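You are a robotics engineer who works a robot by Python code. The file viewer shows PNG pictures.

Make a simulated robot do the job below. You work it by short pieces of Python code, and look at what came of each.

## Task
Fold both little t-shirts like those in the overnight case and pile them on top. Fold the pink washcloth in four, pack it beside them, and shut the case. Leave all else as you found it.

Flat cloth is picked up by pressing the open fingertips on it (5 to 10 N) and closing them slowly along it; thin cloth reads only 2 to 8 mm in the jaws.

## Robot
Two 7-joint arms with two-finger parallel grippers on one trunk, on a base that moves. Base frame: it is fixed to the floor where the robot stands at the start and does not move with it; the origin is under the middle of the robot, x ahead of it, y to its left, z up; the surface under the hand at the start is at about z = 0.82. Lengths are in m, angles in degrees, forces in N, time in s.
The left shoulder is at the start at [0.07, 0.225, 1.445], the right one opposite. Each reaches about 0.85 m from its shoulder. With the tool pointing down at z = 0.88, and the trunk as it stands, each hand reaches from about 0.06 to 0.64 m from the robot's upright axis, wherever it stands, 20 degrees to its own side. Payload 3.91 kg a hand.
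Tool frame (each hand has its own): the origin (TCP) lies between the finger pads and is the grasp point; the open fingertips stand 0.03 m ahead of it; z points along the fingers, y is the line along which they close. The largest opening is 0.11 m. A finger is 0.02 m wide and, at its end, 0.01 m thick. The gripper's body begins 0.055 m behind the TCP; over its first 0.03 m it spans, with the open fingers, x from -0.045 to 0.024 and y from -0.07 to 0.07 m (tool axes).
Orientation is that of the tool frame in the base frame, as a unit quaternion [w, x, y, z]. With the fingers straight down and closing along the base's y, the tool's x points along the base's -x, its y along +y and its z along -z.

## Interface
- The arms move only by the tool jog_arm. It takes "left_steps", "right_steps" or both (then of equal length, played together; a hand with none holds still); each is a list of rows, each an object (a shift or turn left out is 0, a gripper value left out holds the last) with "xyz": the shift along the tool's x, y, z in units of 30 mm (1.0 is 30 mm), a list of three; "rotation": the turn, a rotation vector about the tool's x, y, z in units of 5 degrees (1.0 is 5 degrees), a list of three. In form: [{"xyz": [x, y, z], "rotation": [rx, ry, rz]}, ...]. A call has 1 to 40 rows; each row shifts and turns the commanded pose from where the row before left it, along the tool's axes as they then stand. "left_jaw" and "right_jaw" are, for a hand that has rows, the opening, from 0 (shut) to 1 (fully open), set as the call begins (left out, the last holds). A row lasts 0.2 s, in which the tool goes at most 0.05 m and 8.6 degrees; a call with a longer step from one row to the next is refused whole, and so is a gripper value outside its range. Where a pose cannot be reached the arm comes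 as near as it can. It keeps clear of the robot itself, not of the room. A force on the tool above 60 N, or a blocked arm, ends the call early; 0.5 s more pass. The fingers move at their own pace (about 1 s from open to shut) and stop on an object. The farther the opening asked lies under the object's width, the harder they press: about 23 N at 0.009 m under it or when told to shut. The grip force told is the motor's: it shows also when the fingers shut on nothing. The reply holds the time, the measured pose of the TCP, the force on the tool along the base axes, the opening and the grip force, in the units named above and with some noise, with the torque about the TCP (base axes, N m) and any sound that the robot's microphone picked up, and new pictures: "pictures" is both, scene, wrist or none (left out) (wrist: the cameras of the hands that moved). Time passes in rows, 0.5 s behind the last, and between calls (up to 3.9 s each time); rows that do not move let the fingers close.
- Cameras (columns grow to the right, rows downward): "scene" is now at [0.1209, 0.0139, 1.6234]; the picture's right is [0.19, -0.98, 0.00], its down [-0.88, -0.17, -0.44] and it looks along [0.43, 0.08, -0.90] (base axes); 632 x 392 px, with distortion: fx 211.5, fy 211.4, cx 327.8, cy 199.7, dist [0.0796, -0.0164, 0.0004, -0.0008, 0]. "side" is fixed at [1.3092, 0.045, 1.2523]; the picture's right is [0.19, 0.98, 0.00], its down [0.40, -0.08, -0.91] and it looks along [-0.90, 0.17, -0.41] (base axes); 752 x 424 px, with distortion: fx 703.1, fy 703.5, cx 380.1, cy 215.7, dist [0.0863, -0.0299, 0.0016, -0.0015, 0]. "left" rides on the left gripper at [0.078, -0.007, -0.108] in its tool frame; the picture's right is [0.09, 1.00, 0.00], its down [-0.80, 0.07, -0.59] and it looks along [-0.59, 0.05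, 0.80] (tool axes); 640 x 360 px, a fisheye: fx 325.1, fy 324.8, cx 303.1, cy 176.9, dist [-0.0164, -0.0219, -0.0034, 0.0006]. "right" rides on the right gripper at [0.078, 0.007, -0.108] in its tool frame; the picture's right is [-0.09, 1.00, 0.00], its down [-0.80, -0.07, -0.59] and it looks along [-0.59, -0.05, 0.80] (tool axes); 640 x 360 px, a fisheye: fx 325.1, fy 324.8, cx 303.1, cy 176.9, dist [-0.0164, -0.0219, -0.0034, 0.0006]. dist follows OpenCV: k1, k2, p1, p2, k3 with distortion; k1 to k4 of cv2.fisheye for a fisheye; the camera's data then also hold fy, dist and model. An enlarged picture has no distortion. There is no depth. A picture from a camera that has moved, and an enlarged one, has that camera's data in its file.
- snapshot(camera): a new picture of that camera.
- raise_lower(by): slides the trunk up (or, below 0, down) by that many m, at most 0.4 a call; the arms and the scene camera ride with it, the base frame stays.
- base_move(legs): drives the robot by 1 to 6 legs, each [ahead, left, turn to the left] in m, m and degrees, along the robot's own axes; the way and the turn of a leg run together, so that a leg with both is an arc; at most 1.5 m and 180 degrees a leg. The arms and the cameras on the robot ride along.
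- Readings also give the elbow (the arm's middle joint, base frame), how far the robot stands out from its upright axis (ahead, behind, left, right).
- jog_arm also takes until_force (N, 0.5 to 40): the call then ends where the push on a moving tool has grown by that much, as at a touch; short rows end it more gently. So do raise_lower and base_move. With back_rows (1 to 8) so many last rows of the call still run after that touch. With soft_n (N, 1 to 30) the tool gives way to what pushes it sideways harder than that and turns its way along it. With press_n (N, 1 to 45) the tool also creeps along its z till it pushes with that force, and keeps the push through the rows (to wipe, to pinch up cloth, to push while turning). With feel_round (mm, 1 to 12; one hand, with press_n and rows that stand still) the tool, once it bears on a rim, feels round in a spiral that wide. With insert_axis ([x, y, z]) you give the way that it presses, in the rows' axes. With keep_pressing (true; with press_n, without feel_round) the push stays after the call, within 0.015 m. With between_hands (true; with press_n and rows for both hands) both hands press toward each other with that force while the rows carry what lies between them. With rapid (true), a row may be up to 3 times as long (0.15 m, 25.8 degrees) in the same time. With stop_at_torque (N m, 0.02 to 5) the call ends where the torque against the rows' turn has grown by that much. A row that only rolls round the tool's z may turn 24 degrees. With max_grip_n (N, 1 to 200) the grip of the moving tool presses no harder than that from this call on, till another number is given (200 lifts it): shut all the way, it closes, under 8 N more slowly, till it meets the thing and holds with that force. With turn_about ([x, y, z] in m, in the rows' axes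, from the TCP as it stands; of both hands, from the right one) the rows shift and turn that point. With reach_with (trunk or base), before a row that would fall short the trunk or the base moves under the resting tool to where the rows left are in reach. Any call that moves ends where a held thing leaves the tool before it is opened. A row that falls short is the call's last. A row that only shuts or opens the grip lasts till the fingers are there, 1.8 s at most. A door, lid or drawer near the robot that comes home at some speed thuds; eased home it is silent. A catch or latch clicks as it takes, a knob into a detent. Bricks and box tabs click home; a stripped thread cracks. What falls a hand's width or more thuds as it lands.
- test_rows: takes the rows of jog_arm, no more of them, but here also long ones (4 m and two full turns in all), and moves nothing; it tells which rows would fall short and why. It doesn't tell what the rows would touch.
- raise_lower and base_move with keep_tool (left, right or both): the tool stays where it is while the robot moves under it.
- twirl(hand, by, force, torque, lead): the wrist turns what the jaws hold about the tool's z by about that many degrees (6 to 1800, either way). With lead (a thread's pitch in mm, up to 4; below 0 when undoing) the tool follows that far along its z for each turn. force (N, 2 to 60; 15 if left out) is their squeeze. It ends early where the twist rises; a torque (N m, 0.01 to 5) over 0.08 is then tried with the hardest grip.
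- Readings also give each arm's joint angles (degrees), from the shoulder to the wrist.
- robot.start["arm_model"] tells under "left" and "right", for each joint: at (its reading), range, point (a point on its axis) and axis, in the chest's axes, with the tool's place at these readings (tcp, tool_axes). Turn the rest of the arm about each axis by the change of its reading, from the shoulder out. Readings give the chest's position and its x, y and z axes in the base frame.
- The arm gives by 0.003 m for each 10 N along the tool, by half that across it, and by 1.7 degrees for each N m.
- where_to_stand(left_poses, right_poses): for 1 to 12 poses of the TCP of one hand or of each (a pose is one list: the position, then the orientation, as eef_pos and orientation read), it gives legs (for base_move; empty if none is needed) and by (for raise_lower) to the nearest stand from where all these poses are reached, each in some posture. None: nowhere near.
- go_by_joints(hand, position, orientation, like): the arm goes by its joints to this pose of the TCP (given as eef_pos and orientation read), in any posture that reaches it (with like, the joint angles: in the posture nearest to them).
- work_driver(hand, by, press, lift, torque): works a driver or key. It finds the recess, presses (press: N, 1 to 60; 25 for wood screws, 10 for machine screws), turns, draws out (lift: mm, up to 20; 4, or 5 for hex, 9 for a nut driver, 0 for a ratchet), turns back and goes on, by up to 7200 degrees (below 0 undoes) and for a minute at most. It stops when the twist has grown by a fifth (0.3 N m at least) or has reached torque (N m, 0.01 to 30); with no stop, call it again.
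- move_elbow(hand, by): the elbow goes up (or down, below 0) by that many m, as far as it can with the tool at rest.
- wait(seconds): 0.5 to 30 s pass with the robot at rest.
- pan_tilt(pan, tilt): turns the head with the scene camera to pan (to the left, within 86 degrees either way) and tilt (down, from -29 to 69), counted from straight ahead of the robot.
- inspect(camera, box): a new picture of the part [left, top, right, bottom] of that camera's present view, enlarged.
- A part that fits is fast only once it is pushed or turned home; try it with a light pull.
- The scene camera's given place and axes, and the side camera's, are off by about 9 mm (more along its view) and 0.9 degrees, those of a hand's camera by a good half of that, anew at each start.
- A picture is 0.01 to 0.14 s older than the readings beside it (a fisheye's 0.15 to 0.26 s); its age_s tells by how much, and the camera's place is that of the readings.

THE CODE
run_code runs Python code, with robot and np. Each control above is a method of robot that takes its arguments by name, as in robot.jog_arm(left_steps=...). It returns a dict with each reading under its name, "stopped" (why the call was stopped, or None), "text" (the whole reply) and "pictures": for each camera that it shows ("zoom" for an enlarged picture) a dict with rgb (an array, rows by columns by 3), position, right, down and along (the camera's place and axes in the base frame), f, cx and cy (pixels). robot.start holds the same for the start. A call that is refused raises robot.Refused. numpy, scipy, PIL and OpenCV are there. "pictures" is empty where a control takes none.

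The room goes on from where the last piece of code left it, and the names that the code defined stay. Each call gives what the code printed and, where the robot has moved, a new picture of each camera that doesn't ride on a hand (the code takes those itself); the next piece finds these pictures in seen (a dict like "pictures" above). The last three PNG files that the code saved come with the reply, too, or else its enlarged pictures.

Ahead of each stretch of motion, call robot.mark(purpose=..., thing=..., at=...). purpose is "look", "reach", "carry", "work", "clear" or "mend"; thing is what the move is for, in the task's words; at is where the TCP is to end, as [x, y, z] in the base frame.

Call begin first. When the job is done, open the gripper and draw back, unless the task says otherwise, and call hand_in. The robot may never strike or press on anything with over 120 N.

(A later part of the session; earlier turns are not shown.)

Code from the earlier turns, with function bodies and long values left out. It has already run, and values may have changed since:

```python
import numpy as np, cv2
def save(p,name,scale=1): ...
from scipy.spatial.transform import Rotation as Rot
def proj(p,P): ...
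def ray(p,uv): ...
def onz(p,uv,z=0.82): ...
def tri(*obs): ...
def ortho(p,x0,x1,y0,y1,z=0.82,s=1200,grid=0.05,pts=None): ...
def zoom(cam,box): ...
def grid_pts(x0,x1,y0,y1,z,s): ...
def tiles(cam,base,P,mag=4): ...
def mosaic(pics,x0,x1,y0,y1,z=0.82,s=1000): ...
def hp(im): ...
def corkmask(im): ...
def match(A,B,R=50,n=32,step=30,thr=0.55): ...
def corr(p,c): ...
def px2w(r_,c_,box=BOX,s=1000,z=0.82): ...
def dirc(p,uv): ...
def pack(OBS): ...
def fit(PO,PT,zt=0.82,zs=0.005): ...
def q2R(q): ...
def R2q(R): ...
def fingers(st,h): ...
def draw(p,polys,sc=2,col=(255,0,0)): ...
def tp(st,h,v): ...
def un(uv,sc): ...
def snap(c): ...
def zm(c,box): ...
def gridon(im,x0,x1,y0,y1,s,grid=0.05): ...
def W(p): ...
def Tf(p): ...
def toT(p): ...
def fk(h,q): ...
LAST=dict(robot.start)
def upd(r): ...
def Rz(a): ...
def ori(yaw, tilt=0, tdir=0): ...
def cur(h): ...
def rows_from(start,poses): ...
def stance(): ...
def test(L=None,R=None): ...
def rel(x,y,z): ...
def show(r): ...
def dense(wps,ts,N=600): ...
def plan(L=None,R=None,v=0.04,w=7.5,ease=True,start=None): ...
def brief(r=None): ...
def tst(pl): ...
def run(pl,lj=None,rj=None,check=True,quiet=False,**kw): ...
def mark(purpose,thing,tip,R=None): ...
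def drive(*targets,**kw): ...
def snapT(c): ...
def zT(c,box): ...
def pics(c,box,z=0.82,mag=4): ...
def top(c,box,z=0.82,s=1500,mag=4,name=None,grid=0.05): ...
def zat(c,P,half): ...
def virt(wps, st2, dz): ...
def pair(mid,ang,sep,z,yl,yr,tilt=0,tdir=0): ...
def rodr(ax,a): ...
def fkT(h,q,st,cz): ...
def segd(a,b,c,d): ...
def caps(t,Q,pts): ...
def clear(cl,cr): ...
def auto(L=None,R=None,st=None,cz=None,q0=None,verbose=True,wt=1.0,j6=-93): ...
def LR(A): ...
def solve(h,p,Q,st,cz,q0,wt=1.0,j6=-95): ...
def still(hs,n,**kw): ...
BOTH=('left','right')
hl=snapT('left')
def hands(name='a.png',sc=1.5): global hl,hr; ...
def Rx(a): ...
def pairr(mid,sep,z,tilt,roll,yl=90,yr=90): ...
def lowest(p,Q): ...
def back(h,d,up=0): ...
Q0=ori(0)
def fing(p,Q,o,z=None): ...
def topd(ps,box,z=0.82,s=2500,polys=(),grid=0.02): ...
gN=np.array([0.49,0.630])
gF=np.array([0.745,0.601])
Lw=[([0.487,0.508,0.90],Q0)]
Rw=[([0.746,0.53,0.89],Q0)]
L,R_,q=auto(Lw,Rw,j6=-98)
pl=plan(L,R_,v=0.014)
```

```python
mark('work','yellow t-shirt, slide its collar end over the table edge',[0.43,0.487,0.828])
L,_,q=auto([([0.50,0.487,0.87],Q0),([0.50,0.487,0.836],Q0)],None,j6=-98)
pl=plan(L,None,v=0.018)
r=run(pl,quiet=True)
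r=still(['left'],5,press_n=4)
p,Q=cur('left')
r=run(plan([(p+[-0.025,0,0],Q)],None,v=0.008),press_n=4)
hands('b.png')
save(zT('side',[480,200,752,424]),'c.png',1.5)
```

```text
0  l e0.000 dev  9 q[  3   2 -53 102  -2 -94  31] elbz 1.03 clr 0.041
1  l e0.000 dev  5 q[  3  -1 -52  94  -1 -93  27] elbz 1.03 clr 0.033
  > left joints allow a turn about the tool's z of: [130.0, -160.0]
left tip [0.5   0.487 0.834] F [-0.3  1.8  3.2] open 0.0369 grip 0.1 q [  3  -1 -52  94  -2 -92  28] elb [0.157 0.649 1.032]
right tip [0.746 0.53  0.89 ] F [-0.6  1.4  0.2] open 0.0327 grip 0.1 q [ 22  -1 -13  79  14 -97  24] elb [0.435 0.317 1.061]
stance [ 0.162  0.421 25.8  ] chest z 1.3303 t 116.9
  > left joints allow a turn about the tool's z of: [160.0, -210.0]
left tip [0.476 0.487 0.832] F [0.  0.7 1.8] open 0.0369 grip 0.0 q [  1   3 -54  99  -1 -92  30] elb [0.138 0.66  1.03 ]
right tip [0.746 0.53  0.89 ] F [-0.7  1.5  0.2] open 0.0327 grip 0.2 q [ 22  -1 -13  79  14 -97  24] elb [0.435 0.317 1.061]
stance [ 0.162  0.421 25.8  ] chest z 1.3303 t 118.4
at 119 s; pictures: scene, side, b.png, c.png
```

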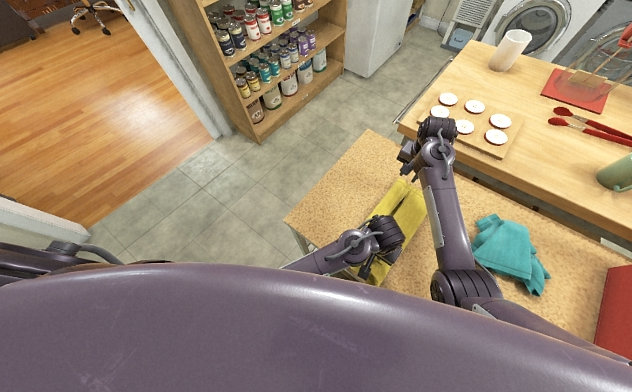

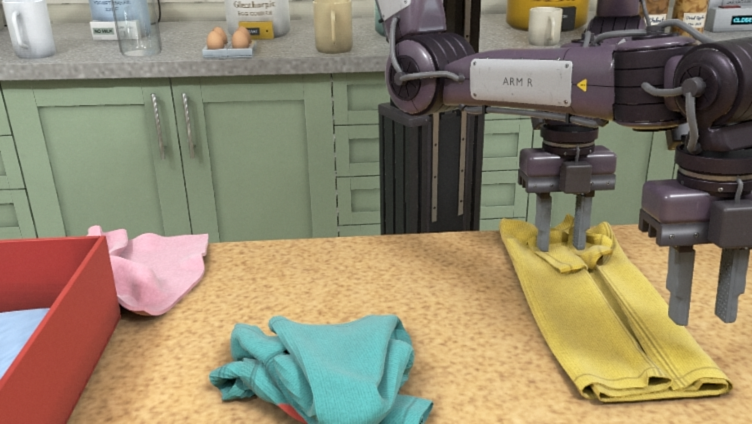

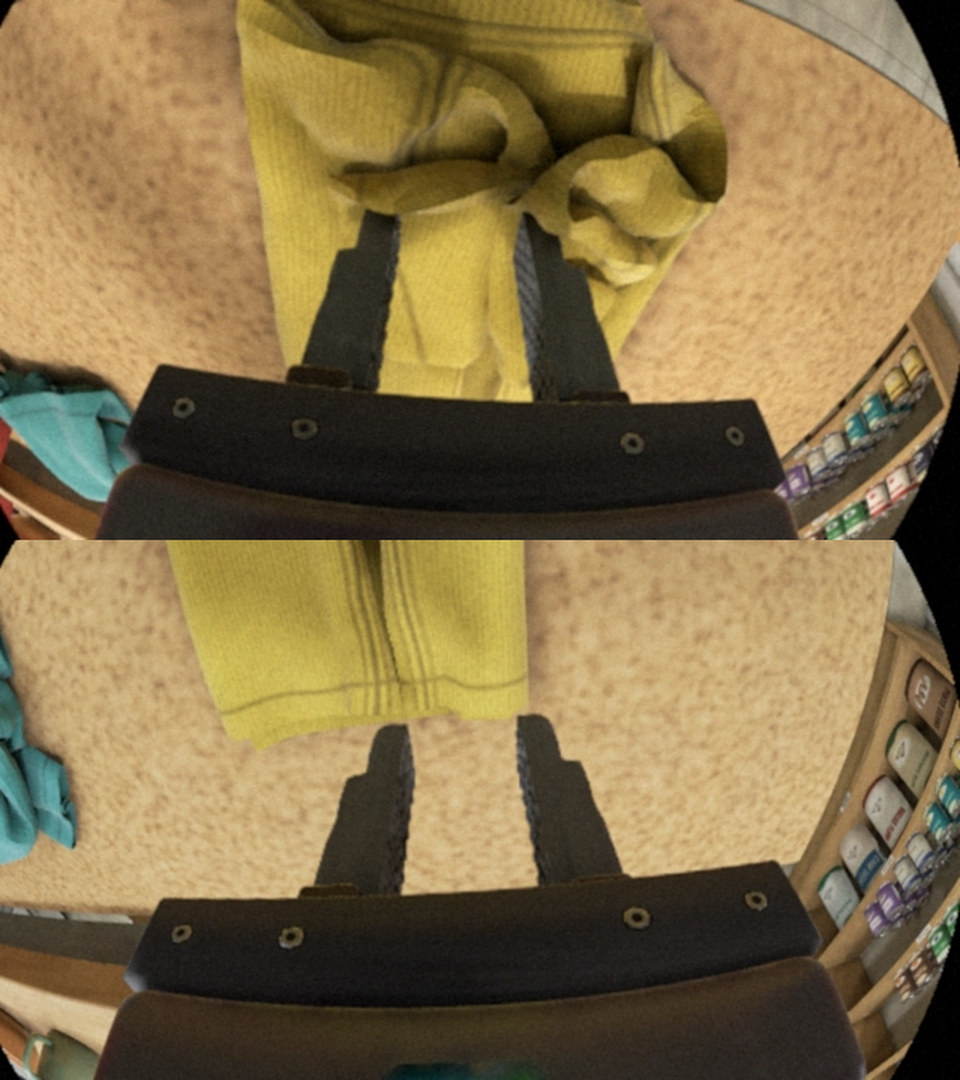

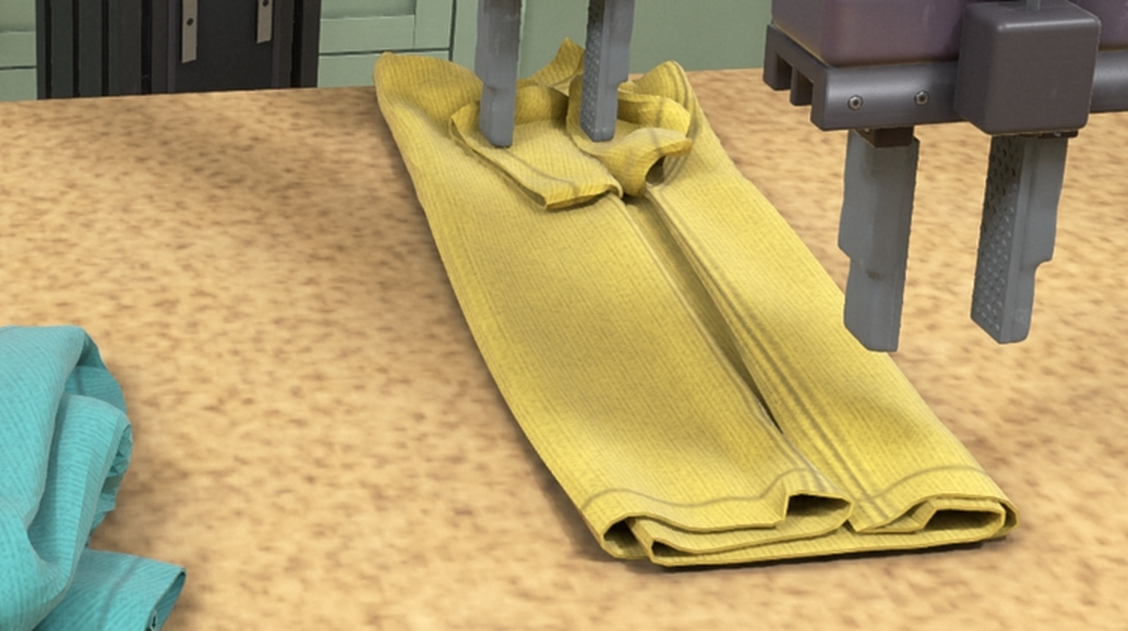

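```python
mark('mend','yellow t-shirt, sleeves shifted',[0.503,0.487,0.832])
p,Q=cur('left')
r=run(plan([(p+[0.028,0.003,0],Q)],None,v=0.008),quiet=True)
L,_,q=auto([([0.50,0.495,0.89],Q0)],None,j6=-98,verbose=False)
r=run(plan(L,None,v=0.02))
hands('b.png')
save(zT('side',[480,200,752,424]),'c.png',1.5)
```

```text
> left joints allow a turn about the tool's z of: [40.0, -80.0]
left tip [0.5   0.495 0.89 ] F [-0.5 -0.2  0.6] open 0.0369 grip 0.1 q [  3   5 -55 107   0 -94  31] elb [0.147 0.674 1.031]
right tip [0.746 0.53  0.89 ] F [-0.5  1.4  0.1] open 0.0327 grip 0.1 q [ 22  -1 -13  79  14 -97  24] elb [0.435 0.317 1.061]
stance [ 0.162  0.421 25.8  ] chest z 1.3303 t 121.6
at 122 s; pictures: scene, side, b.png, c.png
```

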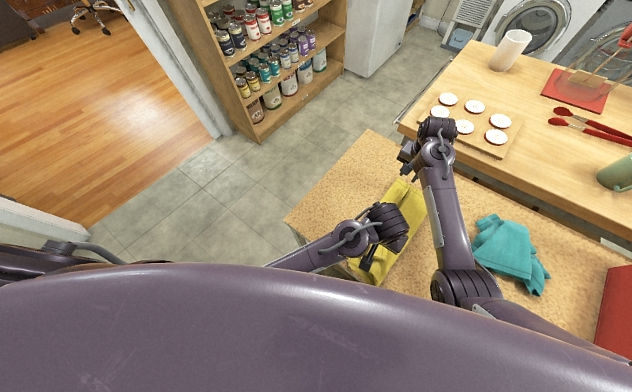

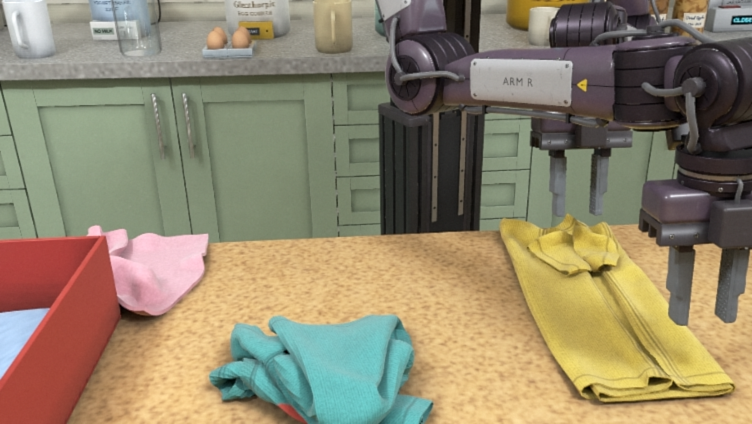

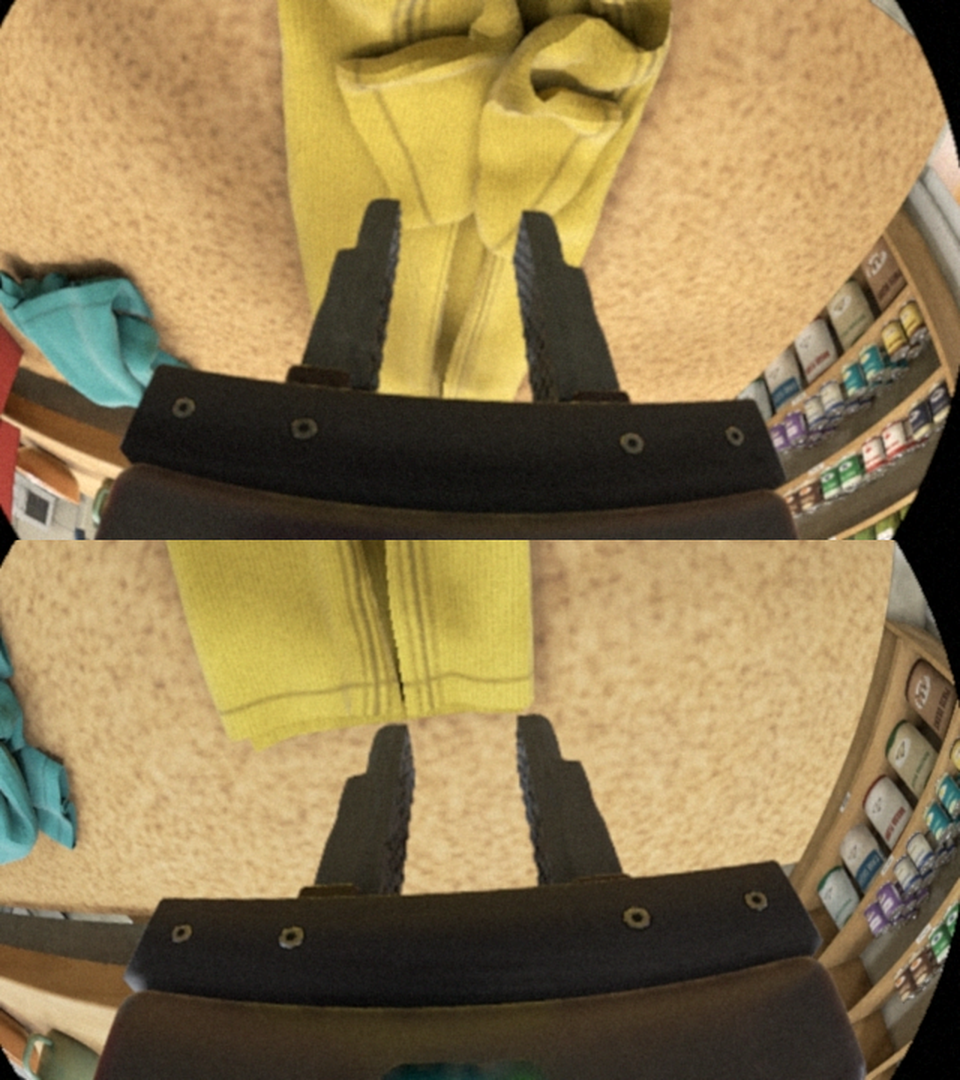

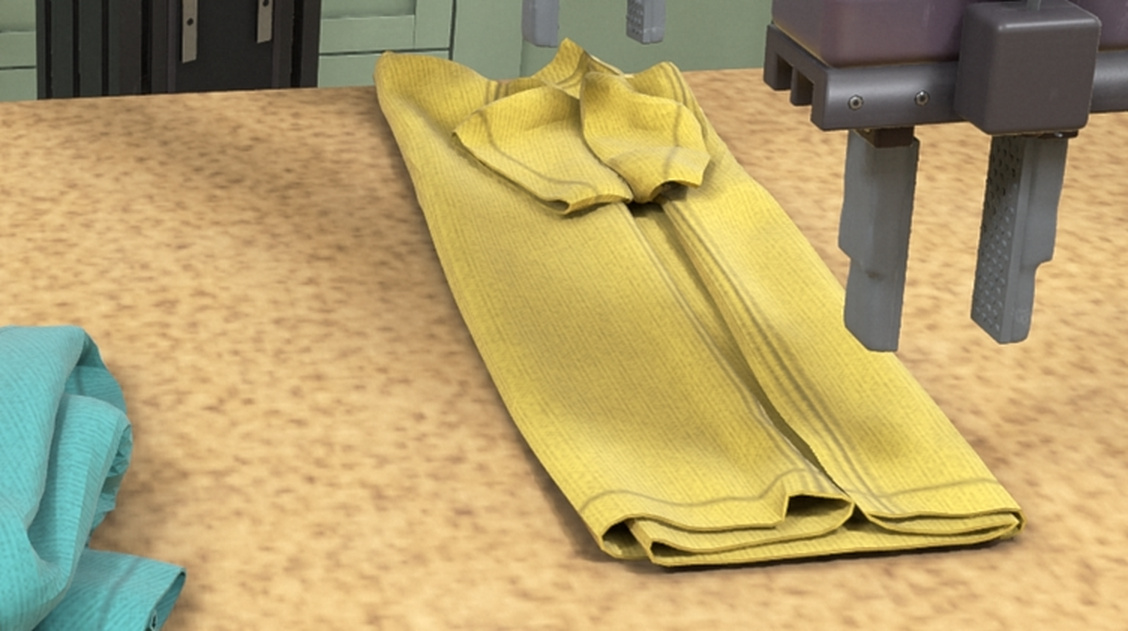

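```python
z1_=zT('left',[170,0,470,100]); save(z1_,'a.png',1.5)
a=topd([z1_,hl],(0.36,0.58,0.36,0.62),z=0.826,s=3500); save(a,'b.png')
z2_=zT('side',[490,200,650,290]); save(z2_,'c.png',1.5)
```

```text
at 122 s; pictures: a.png, b.png, c.png
```

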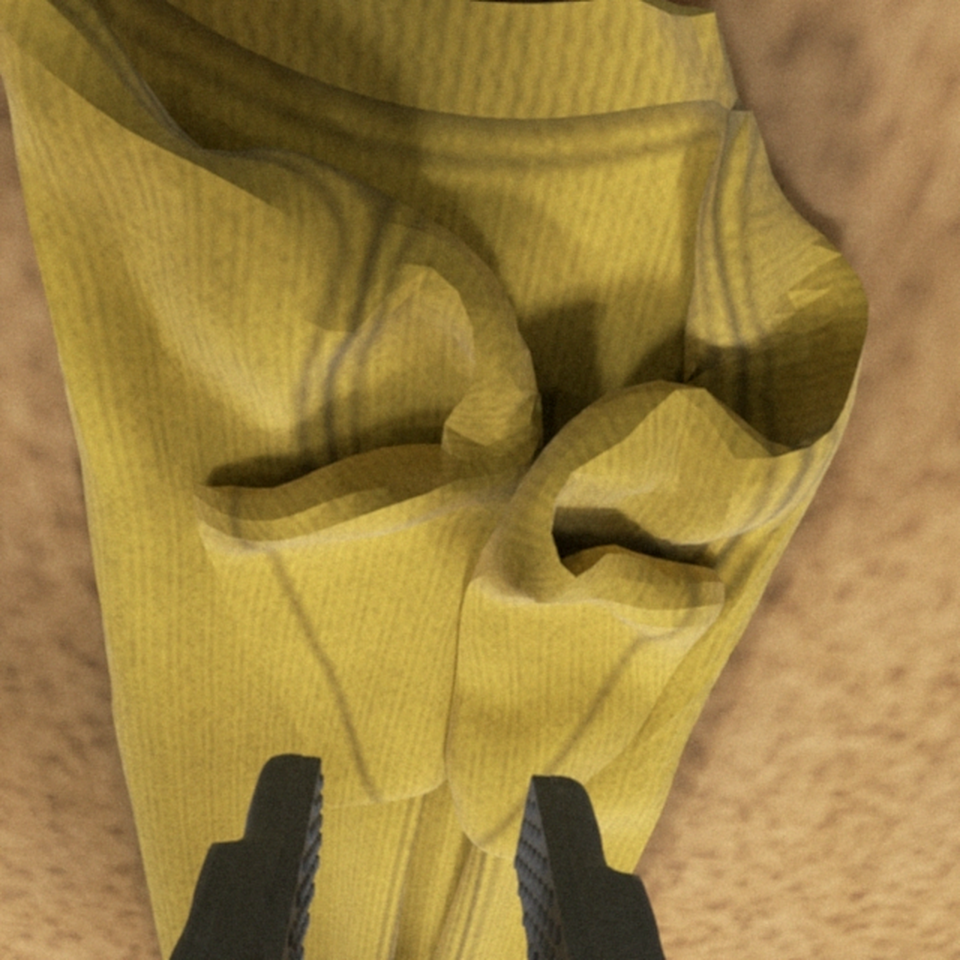

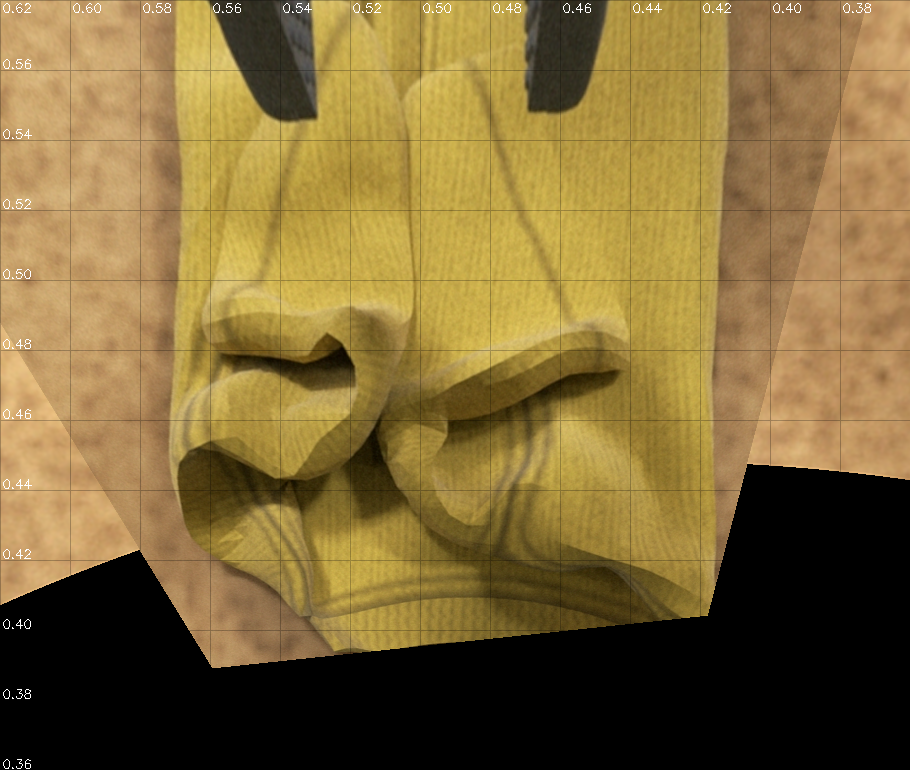

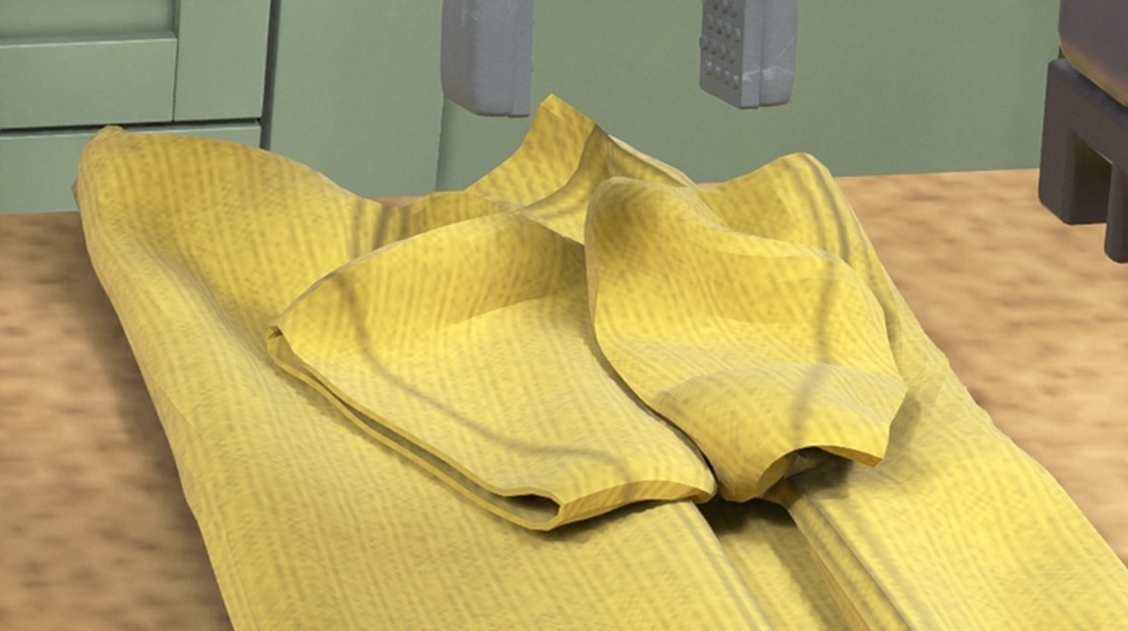

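```python
Qc=ori(-90); g=np.array([0.405,0.494])
mark('reach','yellow t-shirt, neck',[*g,0.822],Qc)
L,_,q=auto([([0.43,0.494,0.885],ori(-65)),([*g,0.855],Qc),([*g,0.826],Qc)],None,j6=-100)
L[-1]=(L[-1][0],Qc)
pl=plan(L,None,v=0.02); print(tst(pl))
r=run(pl,lj=0.255,quiet=True)
r=still(['left'],6,press_n=7)
a1=snapT('left')
r=still(['left'],7,press_n=7,left_jaw=0,max_grip_n=25)
save(np.vstack([a1['rgb'],snapT('left')['rgb']]),'a.png',1.5)
save(zT('side',[490,200,650,290]),'c.png',1.5)
```

```text
0  l e0.000 dev  6 q[ -7   7 -51 115   1 -99 -40] elbz 1.03 clr 0.086
1  l e0.000 dev  0 q[  -6    9  -55  111    0 -100  -60] elbz 1.03 clr 0.081
2  l e0.000 dev  0 q[ -7   9 -55 107   0 -95 -60] elbz 1.03 clr 0.082
left hand would fall short: row 5, 6, 7, 8, 9, 10, 11, 12, 13 (row 5: the arm would meet the robot's body; short by 0.004 m and 4.0 degrees; another posture of the arm reaches the last pose; with reach_with the robot looks for a place from which the rows are in reach)
NOT RUN: left hand would fall short: row 5, 6, 7, 8, 9, 10, 11, 12, 13 (row 5: the arm would meet the robot's body; short by 0.004 m and 4.0 degrees; another posture of the arm reaches the last pose; with reach_with the robot looks for a place from which the rows are in reach)
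Traceback (most recent call last):
  File "code58", line 7, in <module>
    r=run(pl,lj=0.255,quiet=True)
  File "code13", line 44, in run
    if 'every row is in reach' not in t: print('NOT RUN:',t); raise RuntimeError('unreachable')
                                                              ^^^^^^^^^^^^^^^^^^^^^^^^^^^^^^^^^
RuntimeError: unreachable
at 122 s; pictures: scene, side
```

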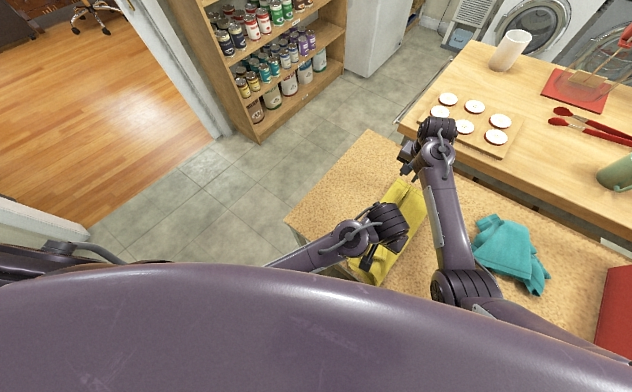

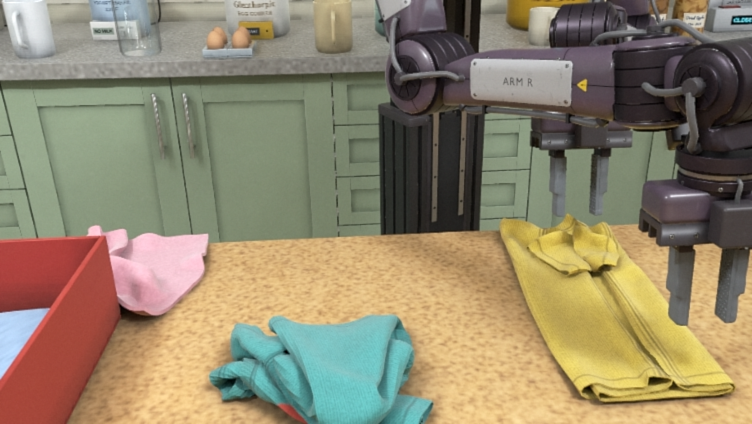

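```python
La,_,q=auto([([0.475,0.49,0.885],ori(-25)),([0.44,0.49,0.88],ori(-60))],None,j6=-88)
L=La+[([*g,0.85],ori(-90,5,-40)),([*g,0.826],Qc)]
pl=plan(L,None,v=0.02); print(len(pl['left']),tst(pl))
r=run(pl,lj=0.255,quiet=True)
r=still(['left'],6,press_n=7)
a1=snapT('left')
r=still(['left'],7,press_n=7,left_jaw=0,max_grip_n=25)
save(np.vstack([a1['rgb'],snapT('left')['rgb']]),'a.png',1.5)
save(zT('side',[490,200,650,290]),'c.png',1.5)
```

```text
0  l e0.000 dev 21 q[ -9  11 -50 116   0 -80   1] elbz 1.03 clr 0.079
1  l e0.000 dev 15 q[-14   8 -47 117   2 -87 -41] elbz 1.04 clr 0.103
15 every row is in reach
  > left joints allow a turn about the tool's z of: [90.0, -20.0]
left tip [0.405 0.495 0.823] F [-1.  -1.   6.8] open 0.0277 grip 0.1 q [ -9   4 -43 104 -43 -96 -30] elb [0.091 0.644 1.032]
right tip [0.746 0.53  0.89 ] F [-0.4  1.1  0.3] open 0.0327 grip 0.1 q [ 23  -1 -13  78  14 -96  24] elb [0.436 0.318 1.061]
stance [ 0.162  0.421 25.8  ] chest z 1.3304 t 126.4
  > left joints allow a turn about the tool's z of: [90.0, -20.0]
left tip [0.406 0.496 0.822] F [-1.8 -0.9  7.9] open 0.0019 grip 23.3 q [ -9   3 -43 104 -43 -96 -30] elb [0.092 0.643 1.032]
right tip [0.746 0.53  0.89 ] F [-0.1  1.1  0.4] open 0.0327 grip 0.1 q [ 23  -1 -13  79  14 -96  24] elb [0.436 0.318 1.061]
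stance [ 0.162  0.421 25.8  ] chest z 1.3303 t 128.6
at 129 s; pictures: scene, side, a.png, c.png
```

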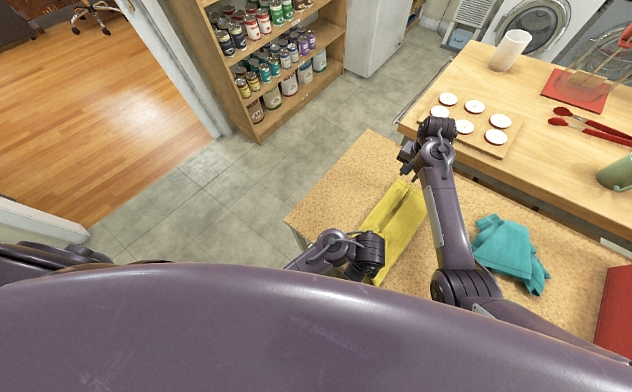

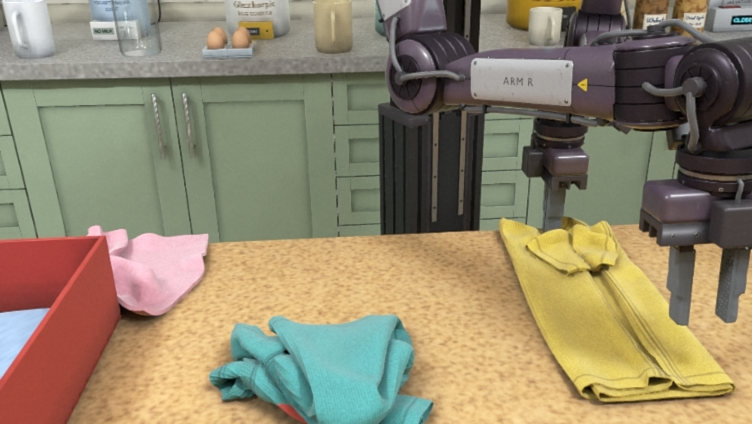

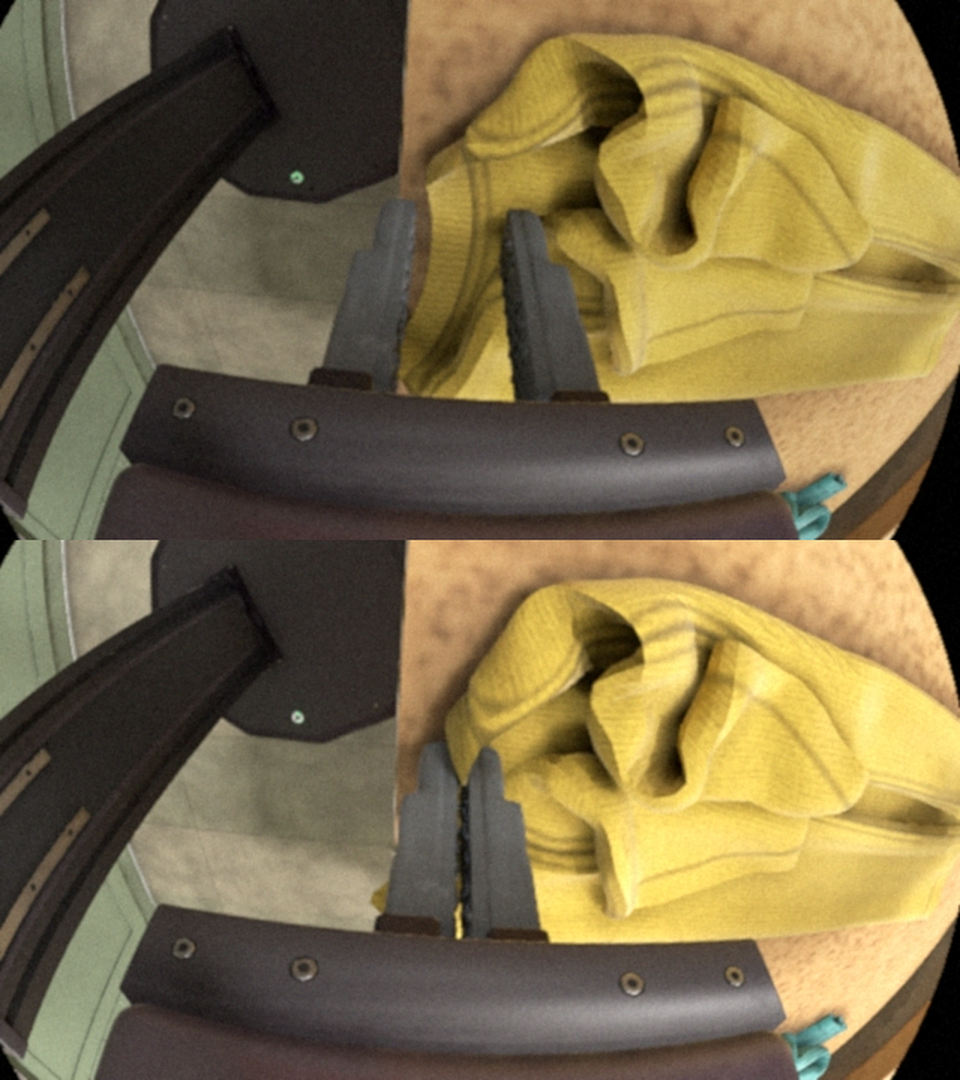

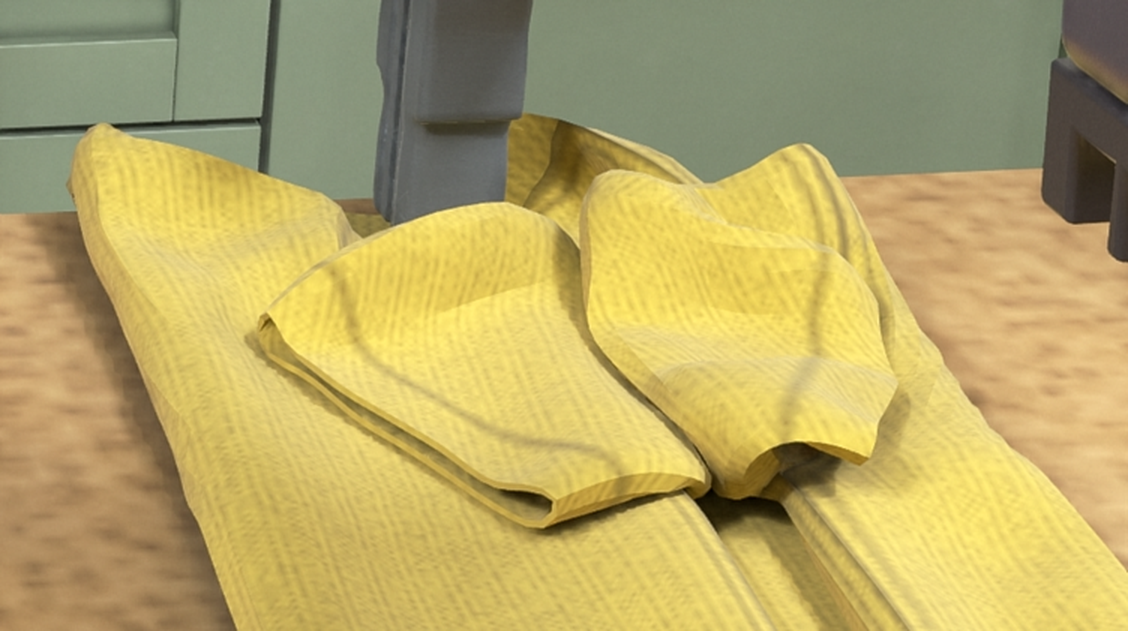

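```python
mark('work','yellow t-shirt, pull its collar end over the table edge',[0.342,0.495,0.828],Qc)
L=[([0.39,0.495,0.828],ori(-90,3,-40)),([0.342,0.495,0.828],ori(-90,8,-40))]
pl=plan(L,None,v=0.014); print(tst(pl))
r=run(pl)
save(snapT('left'),'a.png',1.5)
save(zT('side',[480,190,752,414]),'c.png',1.5)
```

```text
every row is in reach
  > left joints allow a turn about the tool's z of: [190.0, -300.0]
left tip [0.341 0.495 0.826] F [0.2 0.2 0.4] open 0.0019 grip 23.3 q [-14  20 -50 117 -42 -84 -21] elb [0.034 0.711 1.049]
right tip [0.746 0.53  0.89 ] F [0.6 0.5 1. ] open 0.0327 grip 0.2 q [ 23  -1 -13  78  14 -96  24] elb [0.436 0.318 1.061]
stance [ 0.162  0.421 25.8  ] chest z 1.3303 t 130.2
at 130 s; pictures: scene, side, a.png, c.png
```

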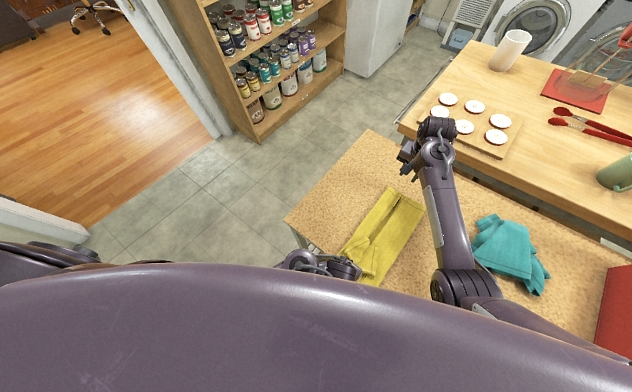

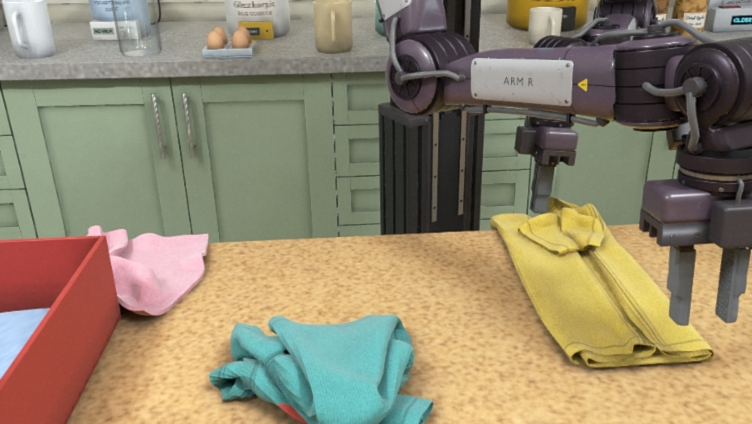

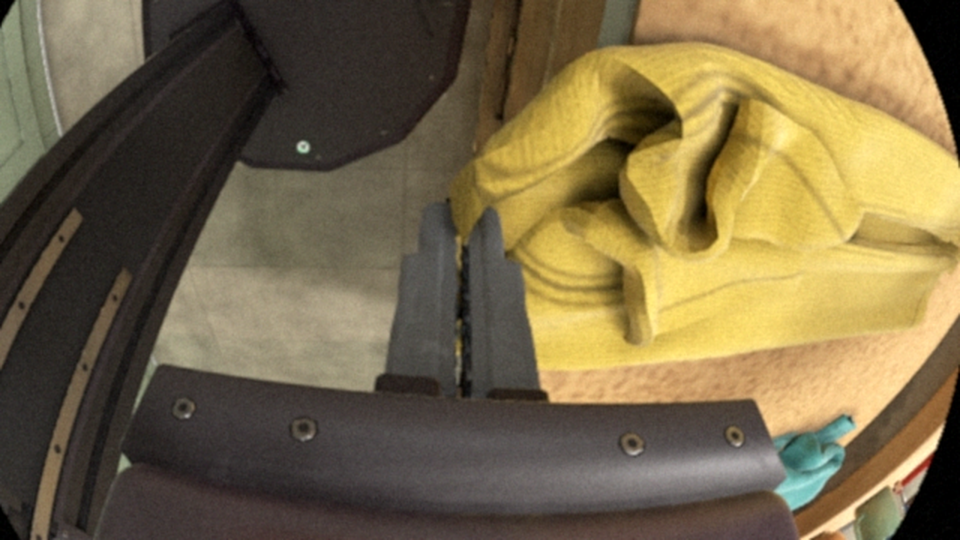

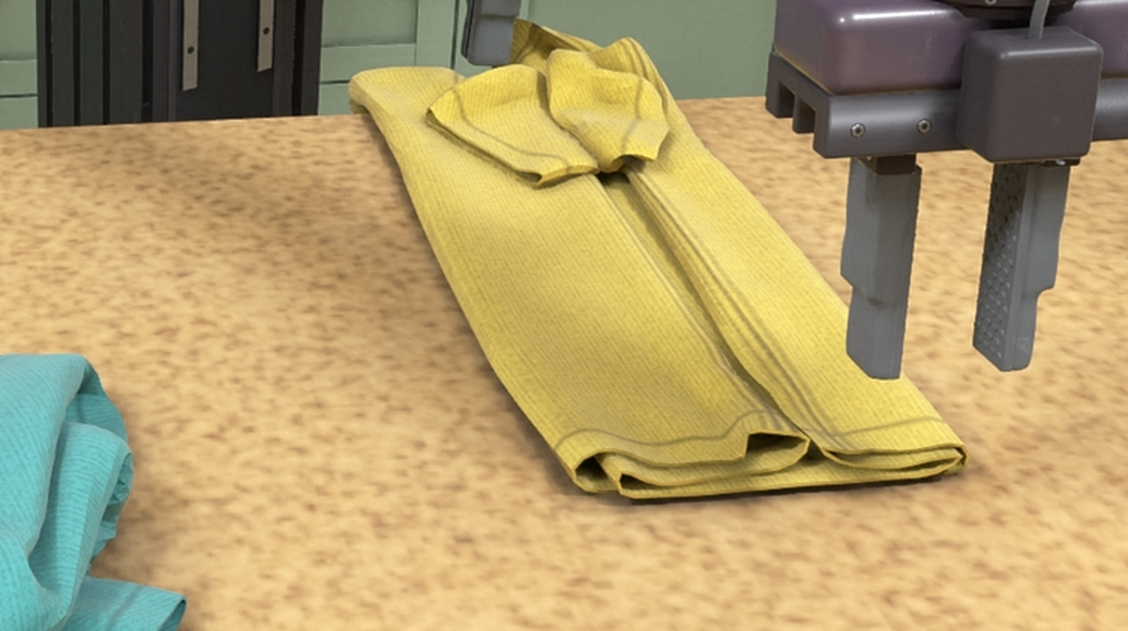

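```python
sd=snapT('side'); print(onz(sd,(577,366),0.822),onz(sd,(712,358),0.826))
c=0.485
def pr(u,z,sep,tilt=0,lean=0,c=None,toe=0):
    # both hands closing along u, cameras outward; tilt leans the fingers away from the robot, lean spreads the wrists
    c=CC if c is None else c; o=[]
    for s in(1,-1):
        Q=Rot.from_euler('y',-tilt,degrees=True).as_matrix()@Rx(-s*lean)@ori(-90*s)
        o.append((np.array([u,c+s*sep/2,z]),Q))
    return tuple(o)
CC=0.485
a=pr(0.7,0.82,0.12,30,10); print(a[0][1][:,2],a[1][1][:,2],a[0][1][:,0])
F1=[pr(0.695,0.822,0.116,0,4),pr(0.65,0.90,0.116,8,6),pr(0.55,0.96,0.116,25,8),pr(0.45,0.92,0.116,45,8),pr(0.39,0.862,0.116,58,8),pr(0.29,0.87,0.12,70,10),pr(0.372,0.828,0.12,78,10)]
qn={'left':[30,0,-10,60,0,-88,-80],'right':[30,0,-10,60,0,-88,-80]}
s=stance()
for st2,cz in[((0.06,CC,0),1.30),((0.04,CC,0),1.25),((0.08,CC,0),1.33)]:
    print(st2,cz); auto(*LR(F1),st=st2,cz=cz,q0=qn,j6=-100)
```

```text
[0.716 0.43  0.822] [0.718 0.566 0.826]
[ 0.492 -0.174 -0.853] [ 0.492  0.174 -0.853] [ 0.087  0.985 -0.15 ]
(0.06, 0.485, 0) 1.3
0  l e0.000 dev 13 q[ 35  -6 -20  54 -10 -77 -60] elbz 1.07 r e0.000 dev 13 q[ 35  -6 -20  54 -10 -77 -59] elbz 1.07 clr 0.015
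1  l e0.000 dev  6 q[ 25  -6 -19  79   0 -93 -70] elbz 1.04 r e0.000 dev  6 q[ 25  -6 -19  79   0 -93 -69] elbz 1.04 clr 0.020
2  l e0.000 dev  0 q[  3   1 -23 117   0 -93 -68] elbz 1.00 r e0.000 dev  0 q[  3   1 -24 116   0 -93 -68] elbz 1.00 clr 0.044
3  l e0.000 dev  2 q[ -38   -3  -32  131   32  -44 -112] elbz 1.05 r e0.000 dev  4 q[ 43  49 -94 131   1 -74   1] elbz 1.15 clr 0.048
4  l e0.000 dev  0 q[ -56   -5  -25  122   12   -8 -106] elbz 1.12 r e0.000 dev  9 q[  71   16 -141  122   -3  -98   51] elbz 1.19 clr 0.032
5  l e0.000 dev  0 q[-60  19 -40 116  33  20 -93] elbz 1.14 r e0.000 dev 28 q[  66   18 -141  133  -10 -100   54] elbz 1.17 clr 0.060
6  l e0.000 dev  0 q[-50   4 -25 102  13  26 -96] elbz 1.09 r e0.000 dev 26 q[  65   13 -141  116  -11 -100   58] elbz 1.16 clr 0.047
(0.04, 0.485, 0) 1.25
0  l e0.000 dev 16 q[ 38  -6 -22  57  -6 -82 -61] elbz 1.03 r e0.000 dev 16 q[ 38  -6 -22  57  -6 -81 -61] elbz 1.03 clr 0.009
1  l e0.000 dev  9 q[ 31  -6 -20  80   1 -98 -69] elbz 1.01 r e0.000 dev  9 q[ 31  -6 -21  80   1 -98 -69] elbz 1.00 clr 0.015
2  l e0.000 dev  0 q[  10   -2  -22  116    0 -100  -70] elbz 0.96 r e0.000 dev  0 q[  10   -2  -22  116    0 -100  -70] elbz 0.96 clr 0.045
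3  l e0.000 dev  3 q[ 20  47 -65 136   0 -77 -18] elbz 1.05 r e0.000 dev  3 q[ 21  47 -65 136   0 -77 -18] elbz 1.05 clr 0.046
4  l e0.000 dev  1 q[-34  24 -49 129  45 -23 -93] elbz 1.01 r e0.000 dev  2 q[-29  28 -54 128  51 -25 -91] elbz 1.01 clr 0.050
5  l e0.000 dev  0 q[-60  23 -44 127  37  13 -97] elbz 1.10 r e0.000 dev  0 q[-60  23 -44 127  37  13 -97] elbz 1.10 clr 0.057
6  l e0.000 dev  0 q[-52   6 -27 113  15  18 -98] elbz 1.05 r e0.000 dev  0 q[-52   6 -27 113  15  18 -99] elbz 1.05 clr 0.056
(0.08, 0.485, 0) 1.33
0  l e0.000 dev 11 q[ 32  -6 -19  53 -10 -75 -60] elbz 1.09 r e0.000 dev 11 q[ 32  -6 -20  53 -10 -75 -59] elbz 1.09 clr 0.018
1  l e0.000 dev  5 q[ 21  -6 -18  80   0 -91 -70] elbz 1.06 r e0.000 dev  5 q[ 21  -6 -19  80   0 -91 -70] elbz 1.06 clr 0.024
2  l e0.000 dev  0 q[ -2   4 -25 117   0 -88 -66] elbz 1.03 r e0.000 dev  0 q[ -2   5 -25 117   0 -88 -65] elbz 1.03 clr 0.044
3  l e0.000 dev  1 q[ -43   -4  -30  129   26  -38 -110] elbz 1.10 r e0.000 dev  1 q[ -43   -4  -30  128   27  -38 -110] elbz 1.10 clr 0.049
4  l e0.000 dev  0 q[ -57   -6  -22  117   10   -3 -105] elbz 1.15 r e0.000 dev  0 q[ -57   -6  -22  117   10   -3 -105] elbz 1.15 clr 0.045
5  l e0.000 dev  0 q[-60  16 -38 110  31  25 -91] elbz 1.17 r e0.000 dev  0 q[-60  16 -38 109  31  25 -91] elbz 1.17 clr 0.057
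6  l e0.000 dev  0 q[-49   3 -24  96  13  31 -96] elbz 1.12 r e0.000 dev  0 q[-49   3 -24  96  13  31 -96] elbz 1.12 clr 0.056
at 130 s; pictures: none, as the robot has not moved
```

```python
CC=0.492
F2=[pr(0.62,0.93,0.16,12,0),pr(0.70,0.87,0.124,0,0),pr(0.70,0.822,0.118,0,0),pr(0.655,0.90,0.118,5,3),pr(0.55,0.96,0.118,22,6),pr(0.45,0.92,0.118,38,6),pr(0.39,0.862,0.118,48,6)]
for st2,cz in[((0.13,CC,0),1.33),((0.11,CC,0),1.33),((0.15,CC,0),1.38)]:
    print(st2,cz); auto(*LR(F2),st=st2,cz=cz,q0=qn,j6=-100)
    dz=cz-LAST['chest position'][2]
    L=[([0.36,0.53,0.93],ori(-80,25,-10))]+virt(LR(F2)[0],st2,dz); R_=[([0.72,0.48,0.92],ori(60,12,35))]+virt(LR(F2)[1],st2,dz)
    print(test(L,R_)['text'])
```

```text
(0.13, 0.492, 0) 1.33
0  l e0.000 dev  0 q[   9    1  -23  103    0 -100  -67] elbz 1.04 r e0.000 dev  0 q[   9    1  -24  103    0 -100  -66] elbz 1.04 clr 0.060
1  l e0.000 dev  5 q[ 27  -6 -21  69   0 -93 -68] elbz 1.07 r e0.000 dev  6 q[ 27  -6 -22  69   0 -93 -68] elbz 1.07 clr 0.014
2  l e0.000 dev  6 q[ 26  -6 -22  61  -2 -84 -66] elbz 1.07 r e0.000 dev  6 q[ 26  -6 -23  61  -2 -84 -65] elbz 1.07 clr 0.008
3  l e0.000 dev  1 q[ 16  -6 -19  87   0 -98 -70] elbz 1.05 r e0.000 dev  1 q[ 16  -6 -19  87   0 -98 -70] elbz 1.05 clr 0.026
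4  l e0.000 dev  0 q[ -5  10 -30 124   0 -93 -59] elbz 1.03 r e0.000 dev  0 q[ -5  10 -30 124   0 -93 -59] elbz 1.03 clr 0.039
5  l e0.000 dev  3 q[  49   46 -108  134    0  -81   12] elbz 1.18 r e0.000 dev  3 q[  49   46 -108  134    0  -81   12] elbz 1.18 clr 0.035
6  l e0.000 dev  7 q[  63   16 -141  123   -2  -98   50] elbz 1.19 r e0.000 dev  7 q[  63   16 -141  123   -2  -98   50] elbz 1.19 clr 0.019
left hand would fall short: row 1, 2 (row 1: the arm would meet the robot's body; short by 0.024 m and 5.0 degrees; another posture of the arm reaches the last pose; with reach_with the robot looks for a place from which the rows are in reach)
right hand would fall short: row 1, 2, 3, 4, 5, 6, 7 (row 1: the arm would meet the robot's body; short by 0.021 m and 19.0 degrees; another posture of the arm reaches the last pose; with reach_with the robot looks for a place from which the rows are in reach)
(0.11, 0.492, 0) 1.33
0  l e0.000 dev  0 q[ 12   0 -22  99   0 -99 -68] elbz 1.04 r e0.000 dev  0 q[ 12   0 -23  99   0 -99 -67] elbz 1.04 clr 0.060
1  l e0.000 dev  7 q[ 30  -6 -22  65  -1 -90 -67] elbz 1.08 r e0.000 dev  8 q[ 30  -6 -22  65  -1 -90 -66] elbz 1.08 clr 0.011
2  l e0.000 dev  8 q[ 30  -6 -23  57  -3 -81 -64] elbz 1.08 r e0.000 dev  8 q[ 30  -6 -23  57  -3 -81 -63] elbz 1.08 clr 0.008
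3  l e0.000 dev  2 q[ 20  -6 -19  82   0 -97 -70] elbz 1.06 r e0.000 dev  2 q[ 20  -6 -19  82   0 -97 -70] elbz 1.06 clr 0.022
4  l e0.000 dev  0 q[ -3   8 -28 121   0 -93 -61] elbz 1.03 r e0.000 dev  0 q[ -3   8 -29 121   0 -93 -61] elbz 1.03 clr 0.039
5  l e0.000 dev  3 q[ 40  48 -97 132   0 -78   4] elbz 1.16 r e0.000 dev  3 q[ 40  48 -97 132   0 -79   4] elbz 1.16 clr 0.037
6  l e0.000 dev  6 q[  66   18 -141  123   -2  -94   49] elbz 1.20 r e0.000 dev  6 q[  66   17 -141  123   -1  -95   49] elbz 1.20 clr 0.022
left hand would fall short: row 1, 5, 6, 7, 8 (row 1: the arm would meet the robot's body; short by 0.024 m and 5.0 degrees; another posture of the arm reaches the last pose; with reach_with the robot looks for a place from which the rows are in reach)
right hand would fall short: row 1, 2, 3, 4, 5, 6, 7 (row 1: the arm would meet the robot's body; short by 0.021 m and 19.0 degrees; another posture of the arm reaches the last pose; with reach_with the robot looks for a place from which the rows are in reach)
(0.15, 0.492, 0) 1.38
0  l e0.000 dev  0 q[  4   4 -25 102   0 -93 -65] elbz 1.08 r e0.000 dev  0 q[  4   4 -26 101   0 -93 -64] elbz 1.08 clr 0.060
1  l e0.000 dev  4 q[ 23  -6 -21  65  -1 -87 -68] elbz 1.11 r e0.000 dev  4 q[ 23  -6 -21  65  -1 -87 -68] elbz 1.11 clr 0.017
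2  l e0.000 dev  4 q[ 24  -6 -22  56  -3 -78 -64] elbz 1.12 r e0.000 dev  5 q[ 24  -6 -22  56  -3 -78 -64] elbz 1.12 clr 0.012
3  l e0.000 dev  0 q[ 12  -5 -19  85   0 -92 -71] elbz 1.09 r e0.000 dev  0 q[ 12  -5 -19  85   0 -92 -70] elbz 1.09 clr 0.028
4  l e0.000 dev  0 q[-10  16 -33 122   0 -84 -55] elbz 1.09 r e0.000 dev  0 q[ -9  16 -33 121   0 -84 -54] elbz 1.09 clr 0.040
5  l e0.000 dev  1 q[ -51   -1  -32  126   30  -33 -108] elbz 1.18 r e0.000 dev  1 q[ -51   -1  -33  126   31  -33 -108] elbz 1.18 clr 0.044
6  l e0.000 dev  0 q[ -60    0  -28  113   20   -4 -100] elbz 1.21 r e0.000 dev  0 q[ -60    0  -28  113   20   -4 -100] elbz 1.21 clr 0.040
left hand would fall short: row 1 (row 1: the arm would meet the robot's body; short by 0.024 m and 5.0 degrees; another posture of the arm reaches the last pose; with reach_with the robot looks for a place from which the rows are in reach)
right hand would fall short: row 1, 2, 3 (row 1: the arm would meet the robot's body; short by 0.021 m and 19.0 degrees; another posture of the arm reaches the last pose; with reach_with the robot looks for a place from which the rows are in reach)
at 130 s; pictures: scene, side
```

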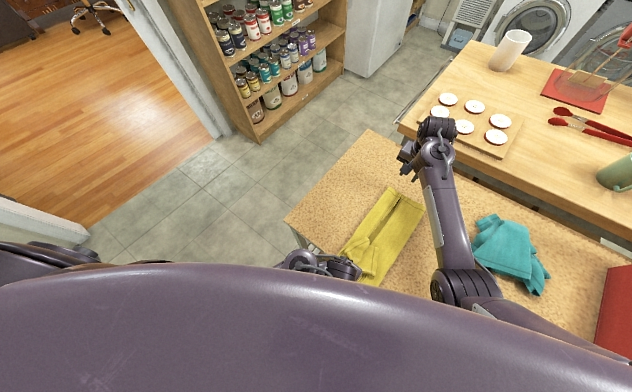

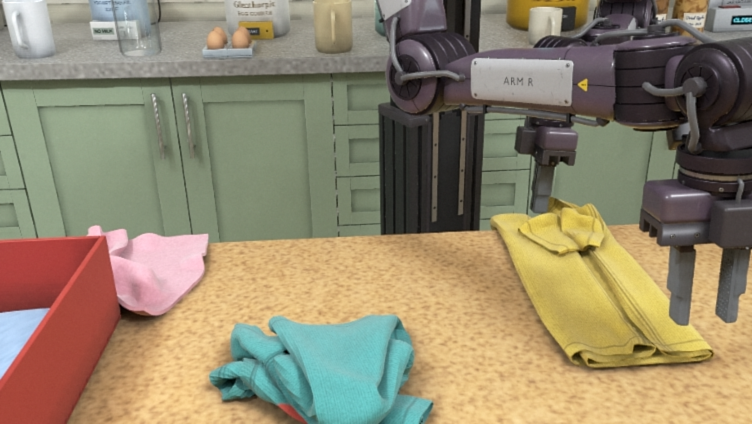

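```python
st2=(0.15,CC,0); dz=1.38-LAST['chest position'][2]
hv=pr(0.64,0.955,0.16,14,0)
tL=virt([hv[0]],st2,dz)[0]; tR=virt([hv[1]],st2,dz)[0]
L=[([0.338,0.497,0.872],ori(-90,16,-40)),([0.42,0.58,0.905],ori(-78,18,-5)),tL]
R_=[([0.72,0.50,0.90],ori(30,20,40)),([0.665,0.51,0.905],ori(75,22,45)),tR]
pl=plan(L,R_,v=0.035)
for h in pl: pl[h]=[cur(h)]*2+pl[h]
print(len(pl['left']),tst(pl)); _=auto(L,R_,j6=-100)
```

```text
20 every row is in reach
0  l e0.000 dev  0 q[-21  30 -55 130  -1 -79 -55] elbz 1.07 r e0.000 dev  0 q[  4  -4  -3 100   0 -85  -2] elbz 1.03 clr 0.132
1  l e0.000 dev  0 q[-16  23 -43 130   0 -85 -56] elbz 1.06 r e0.000 dev  0 q[ -5  -4  -7 110   0 -84 -43] elbz 1.03 clr 0.122
2  l e0.000 dev  0 q[  7   4 -25 102   0 -94 -65] elbz 1.04 r e0.000 dev  0 q[  7   3 -25 102   0 -94 -64] elbz 1.03 clr 0.060
at 130 s; pictures: scene, side
```

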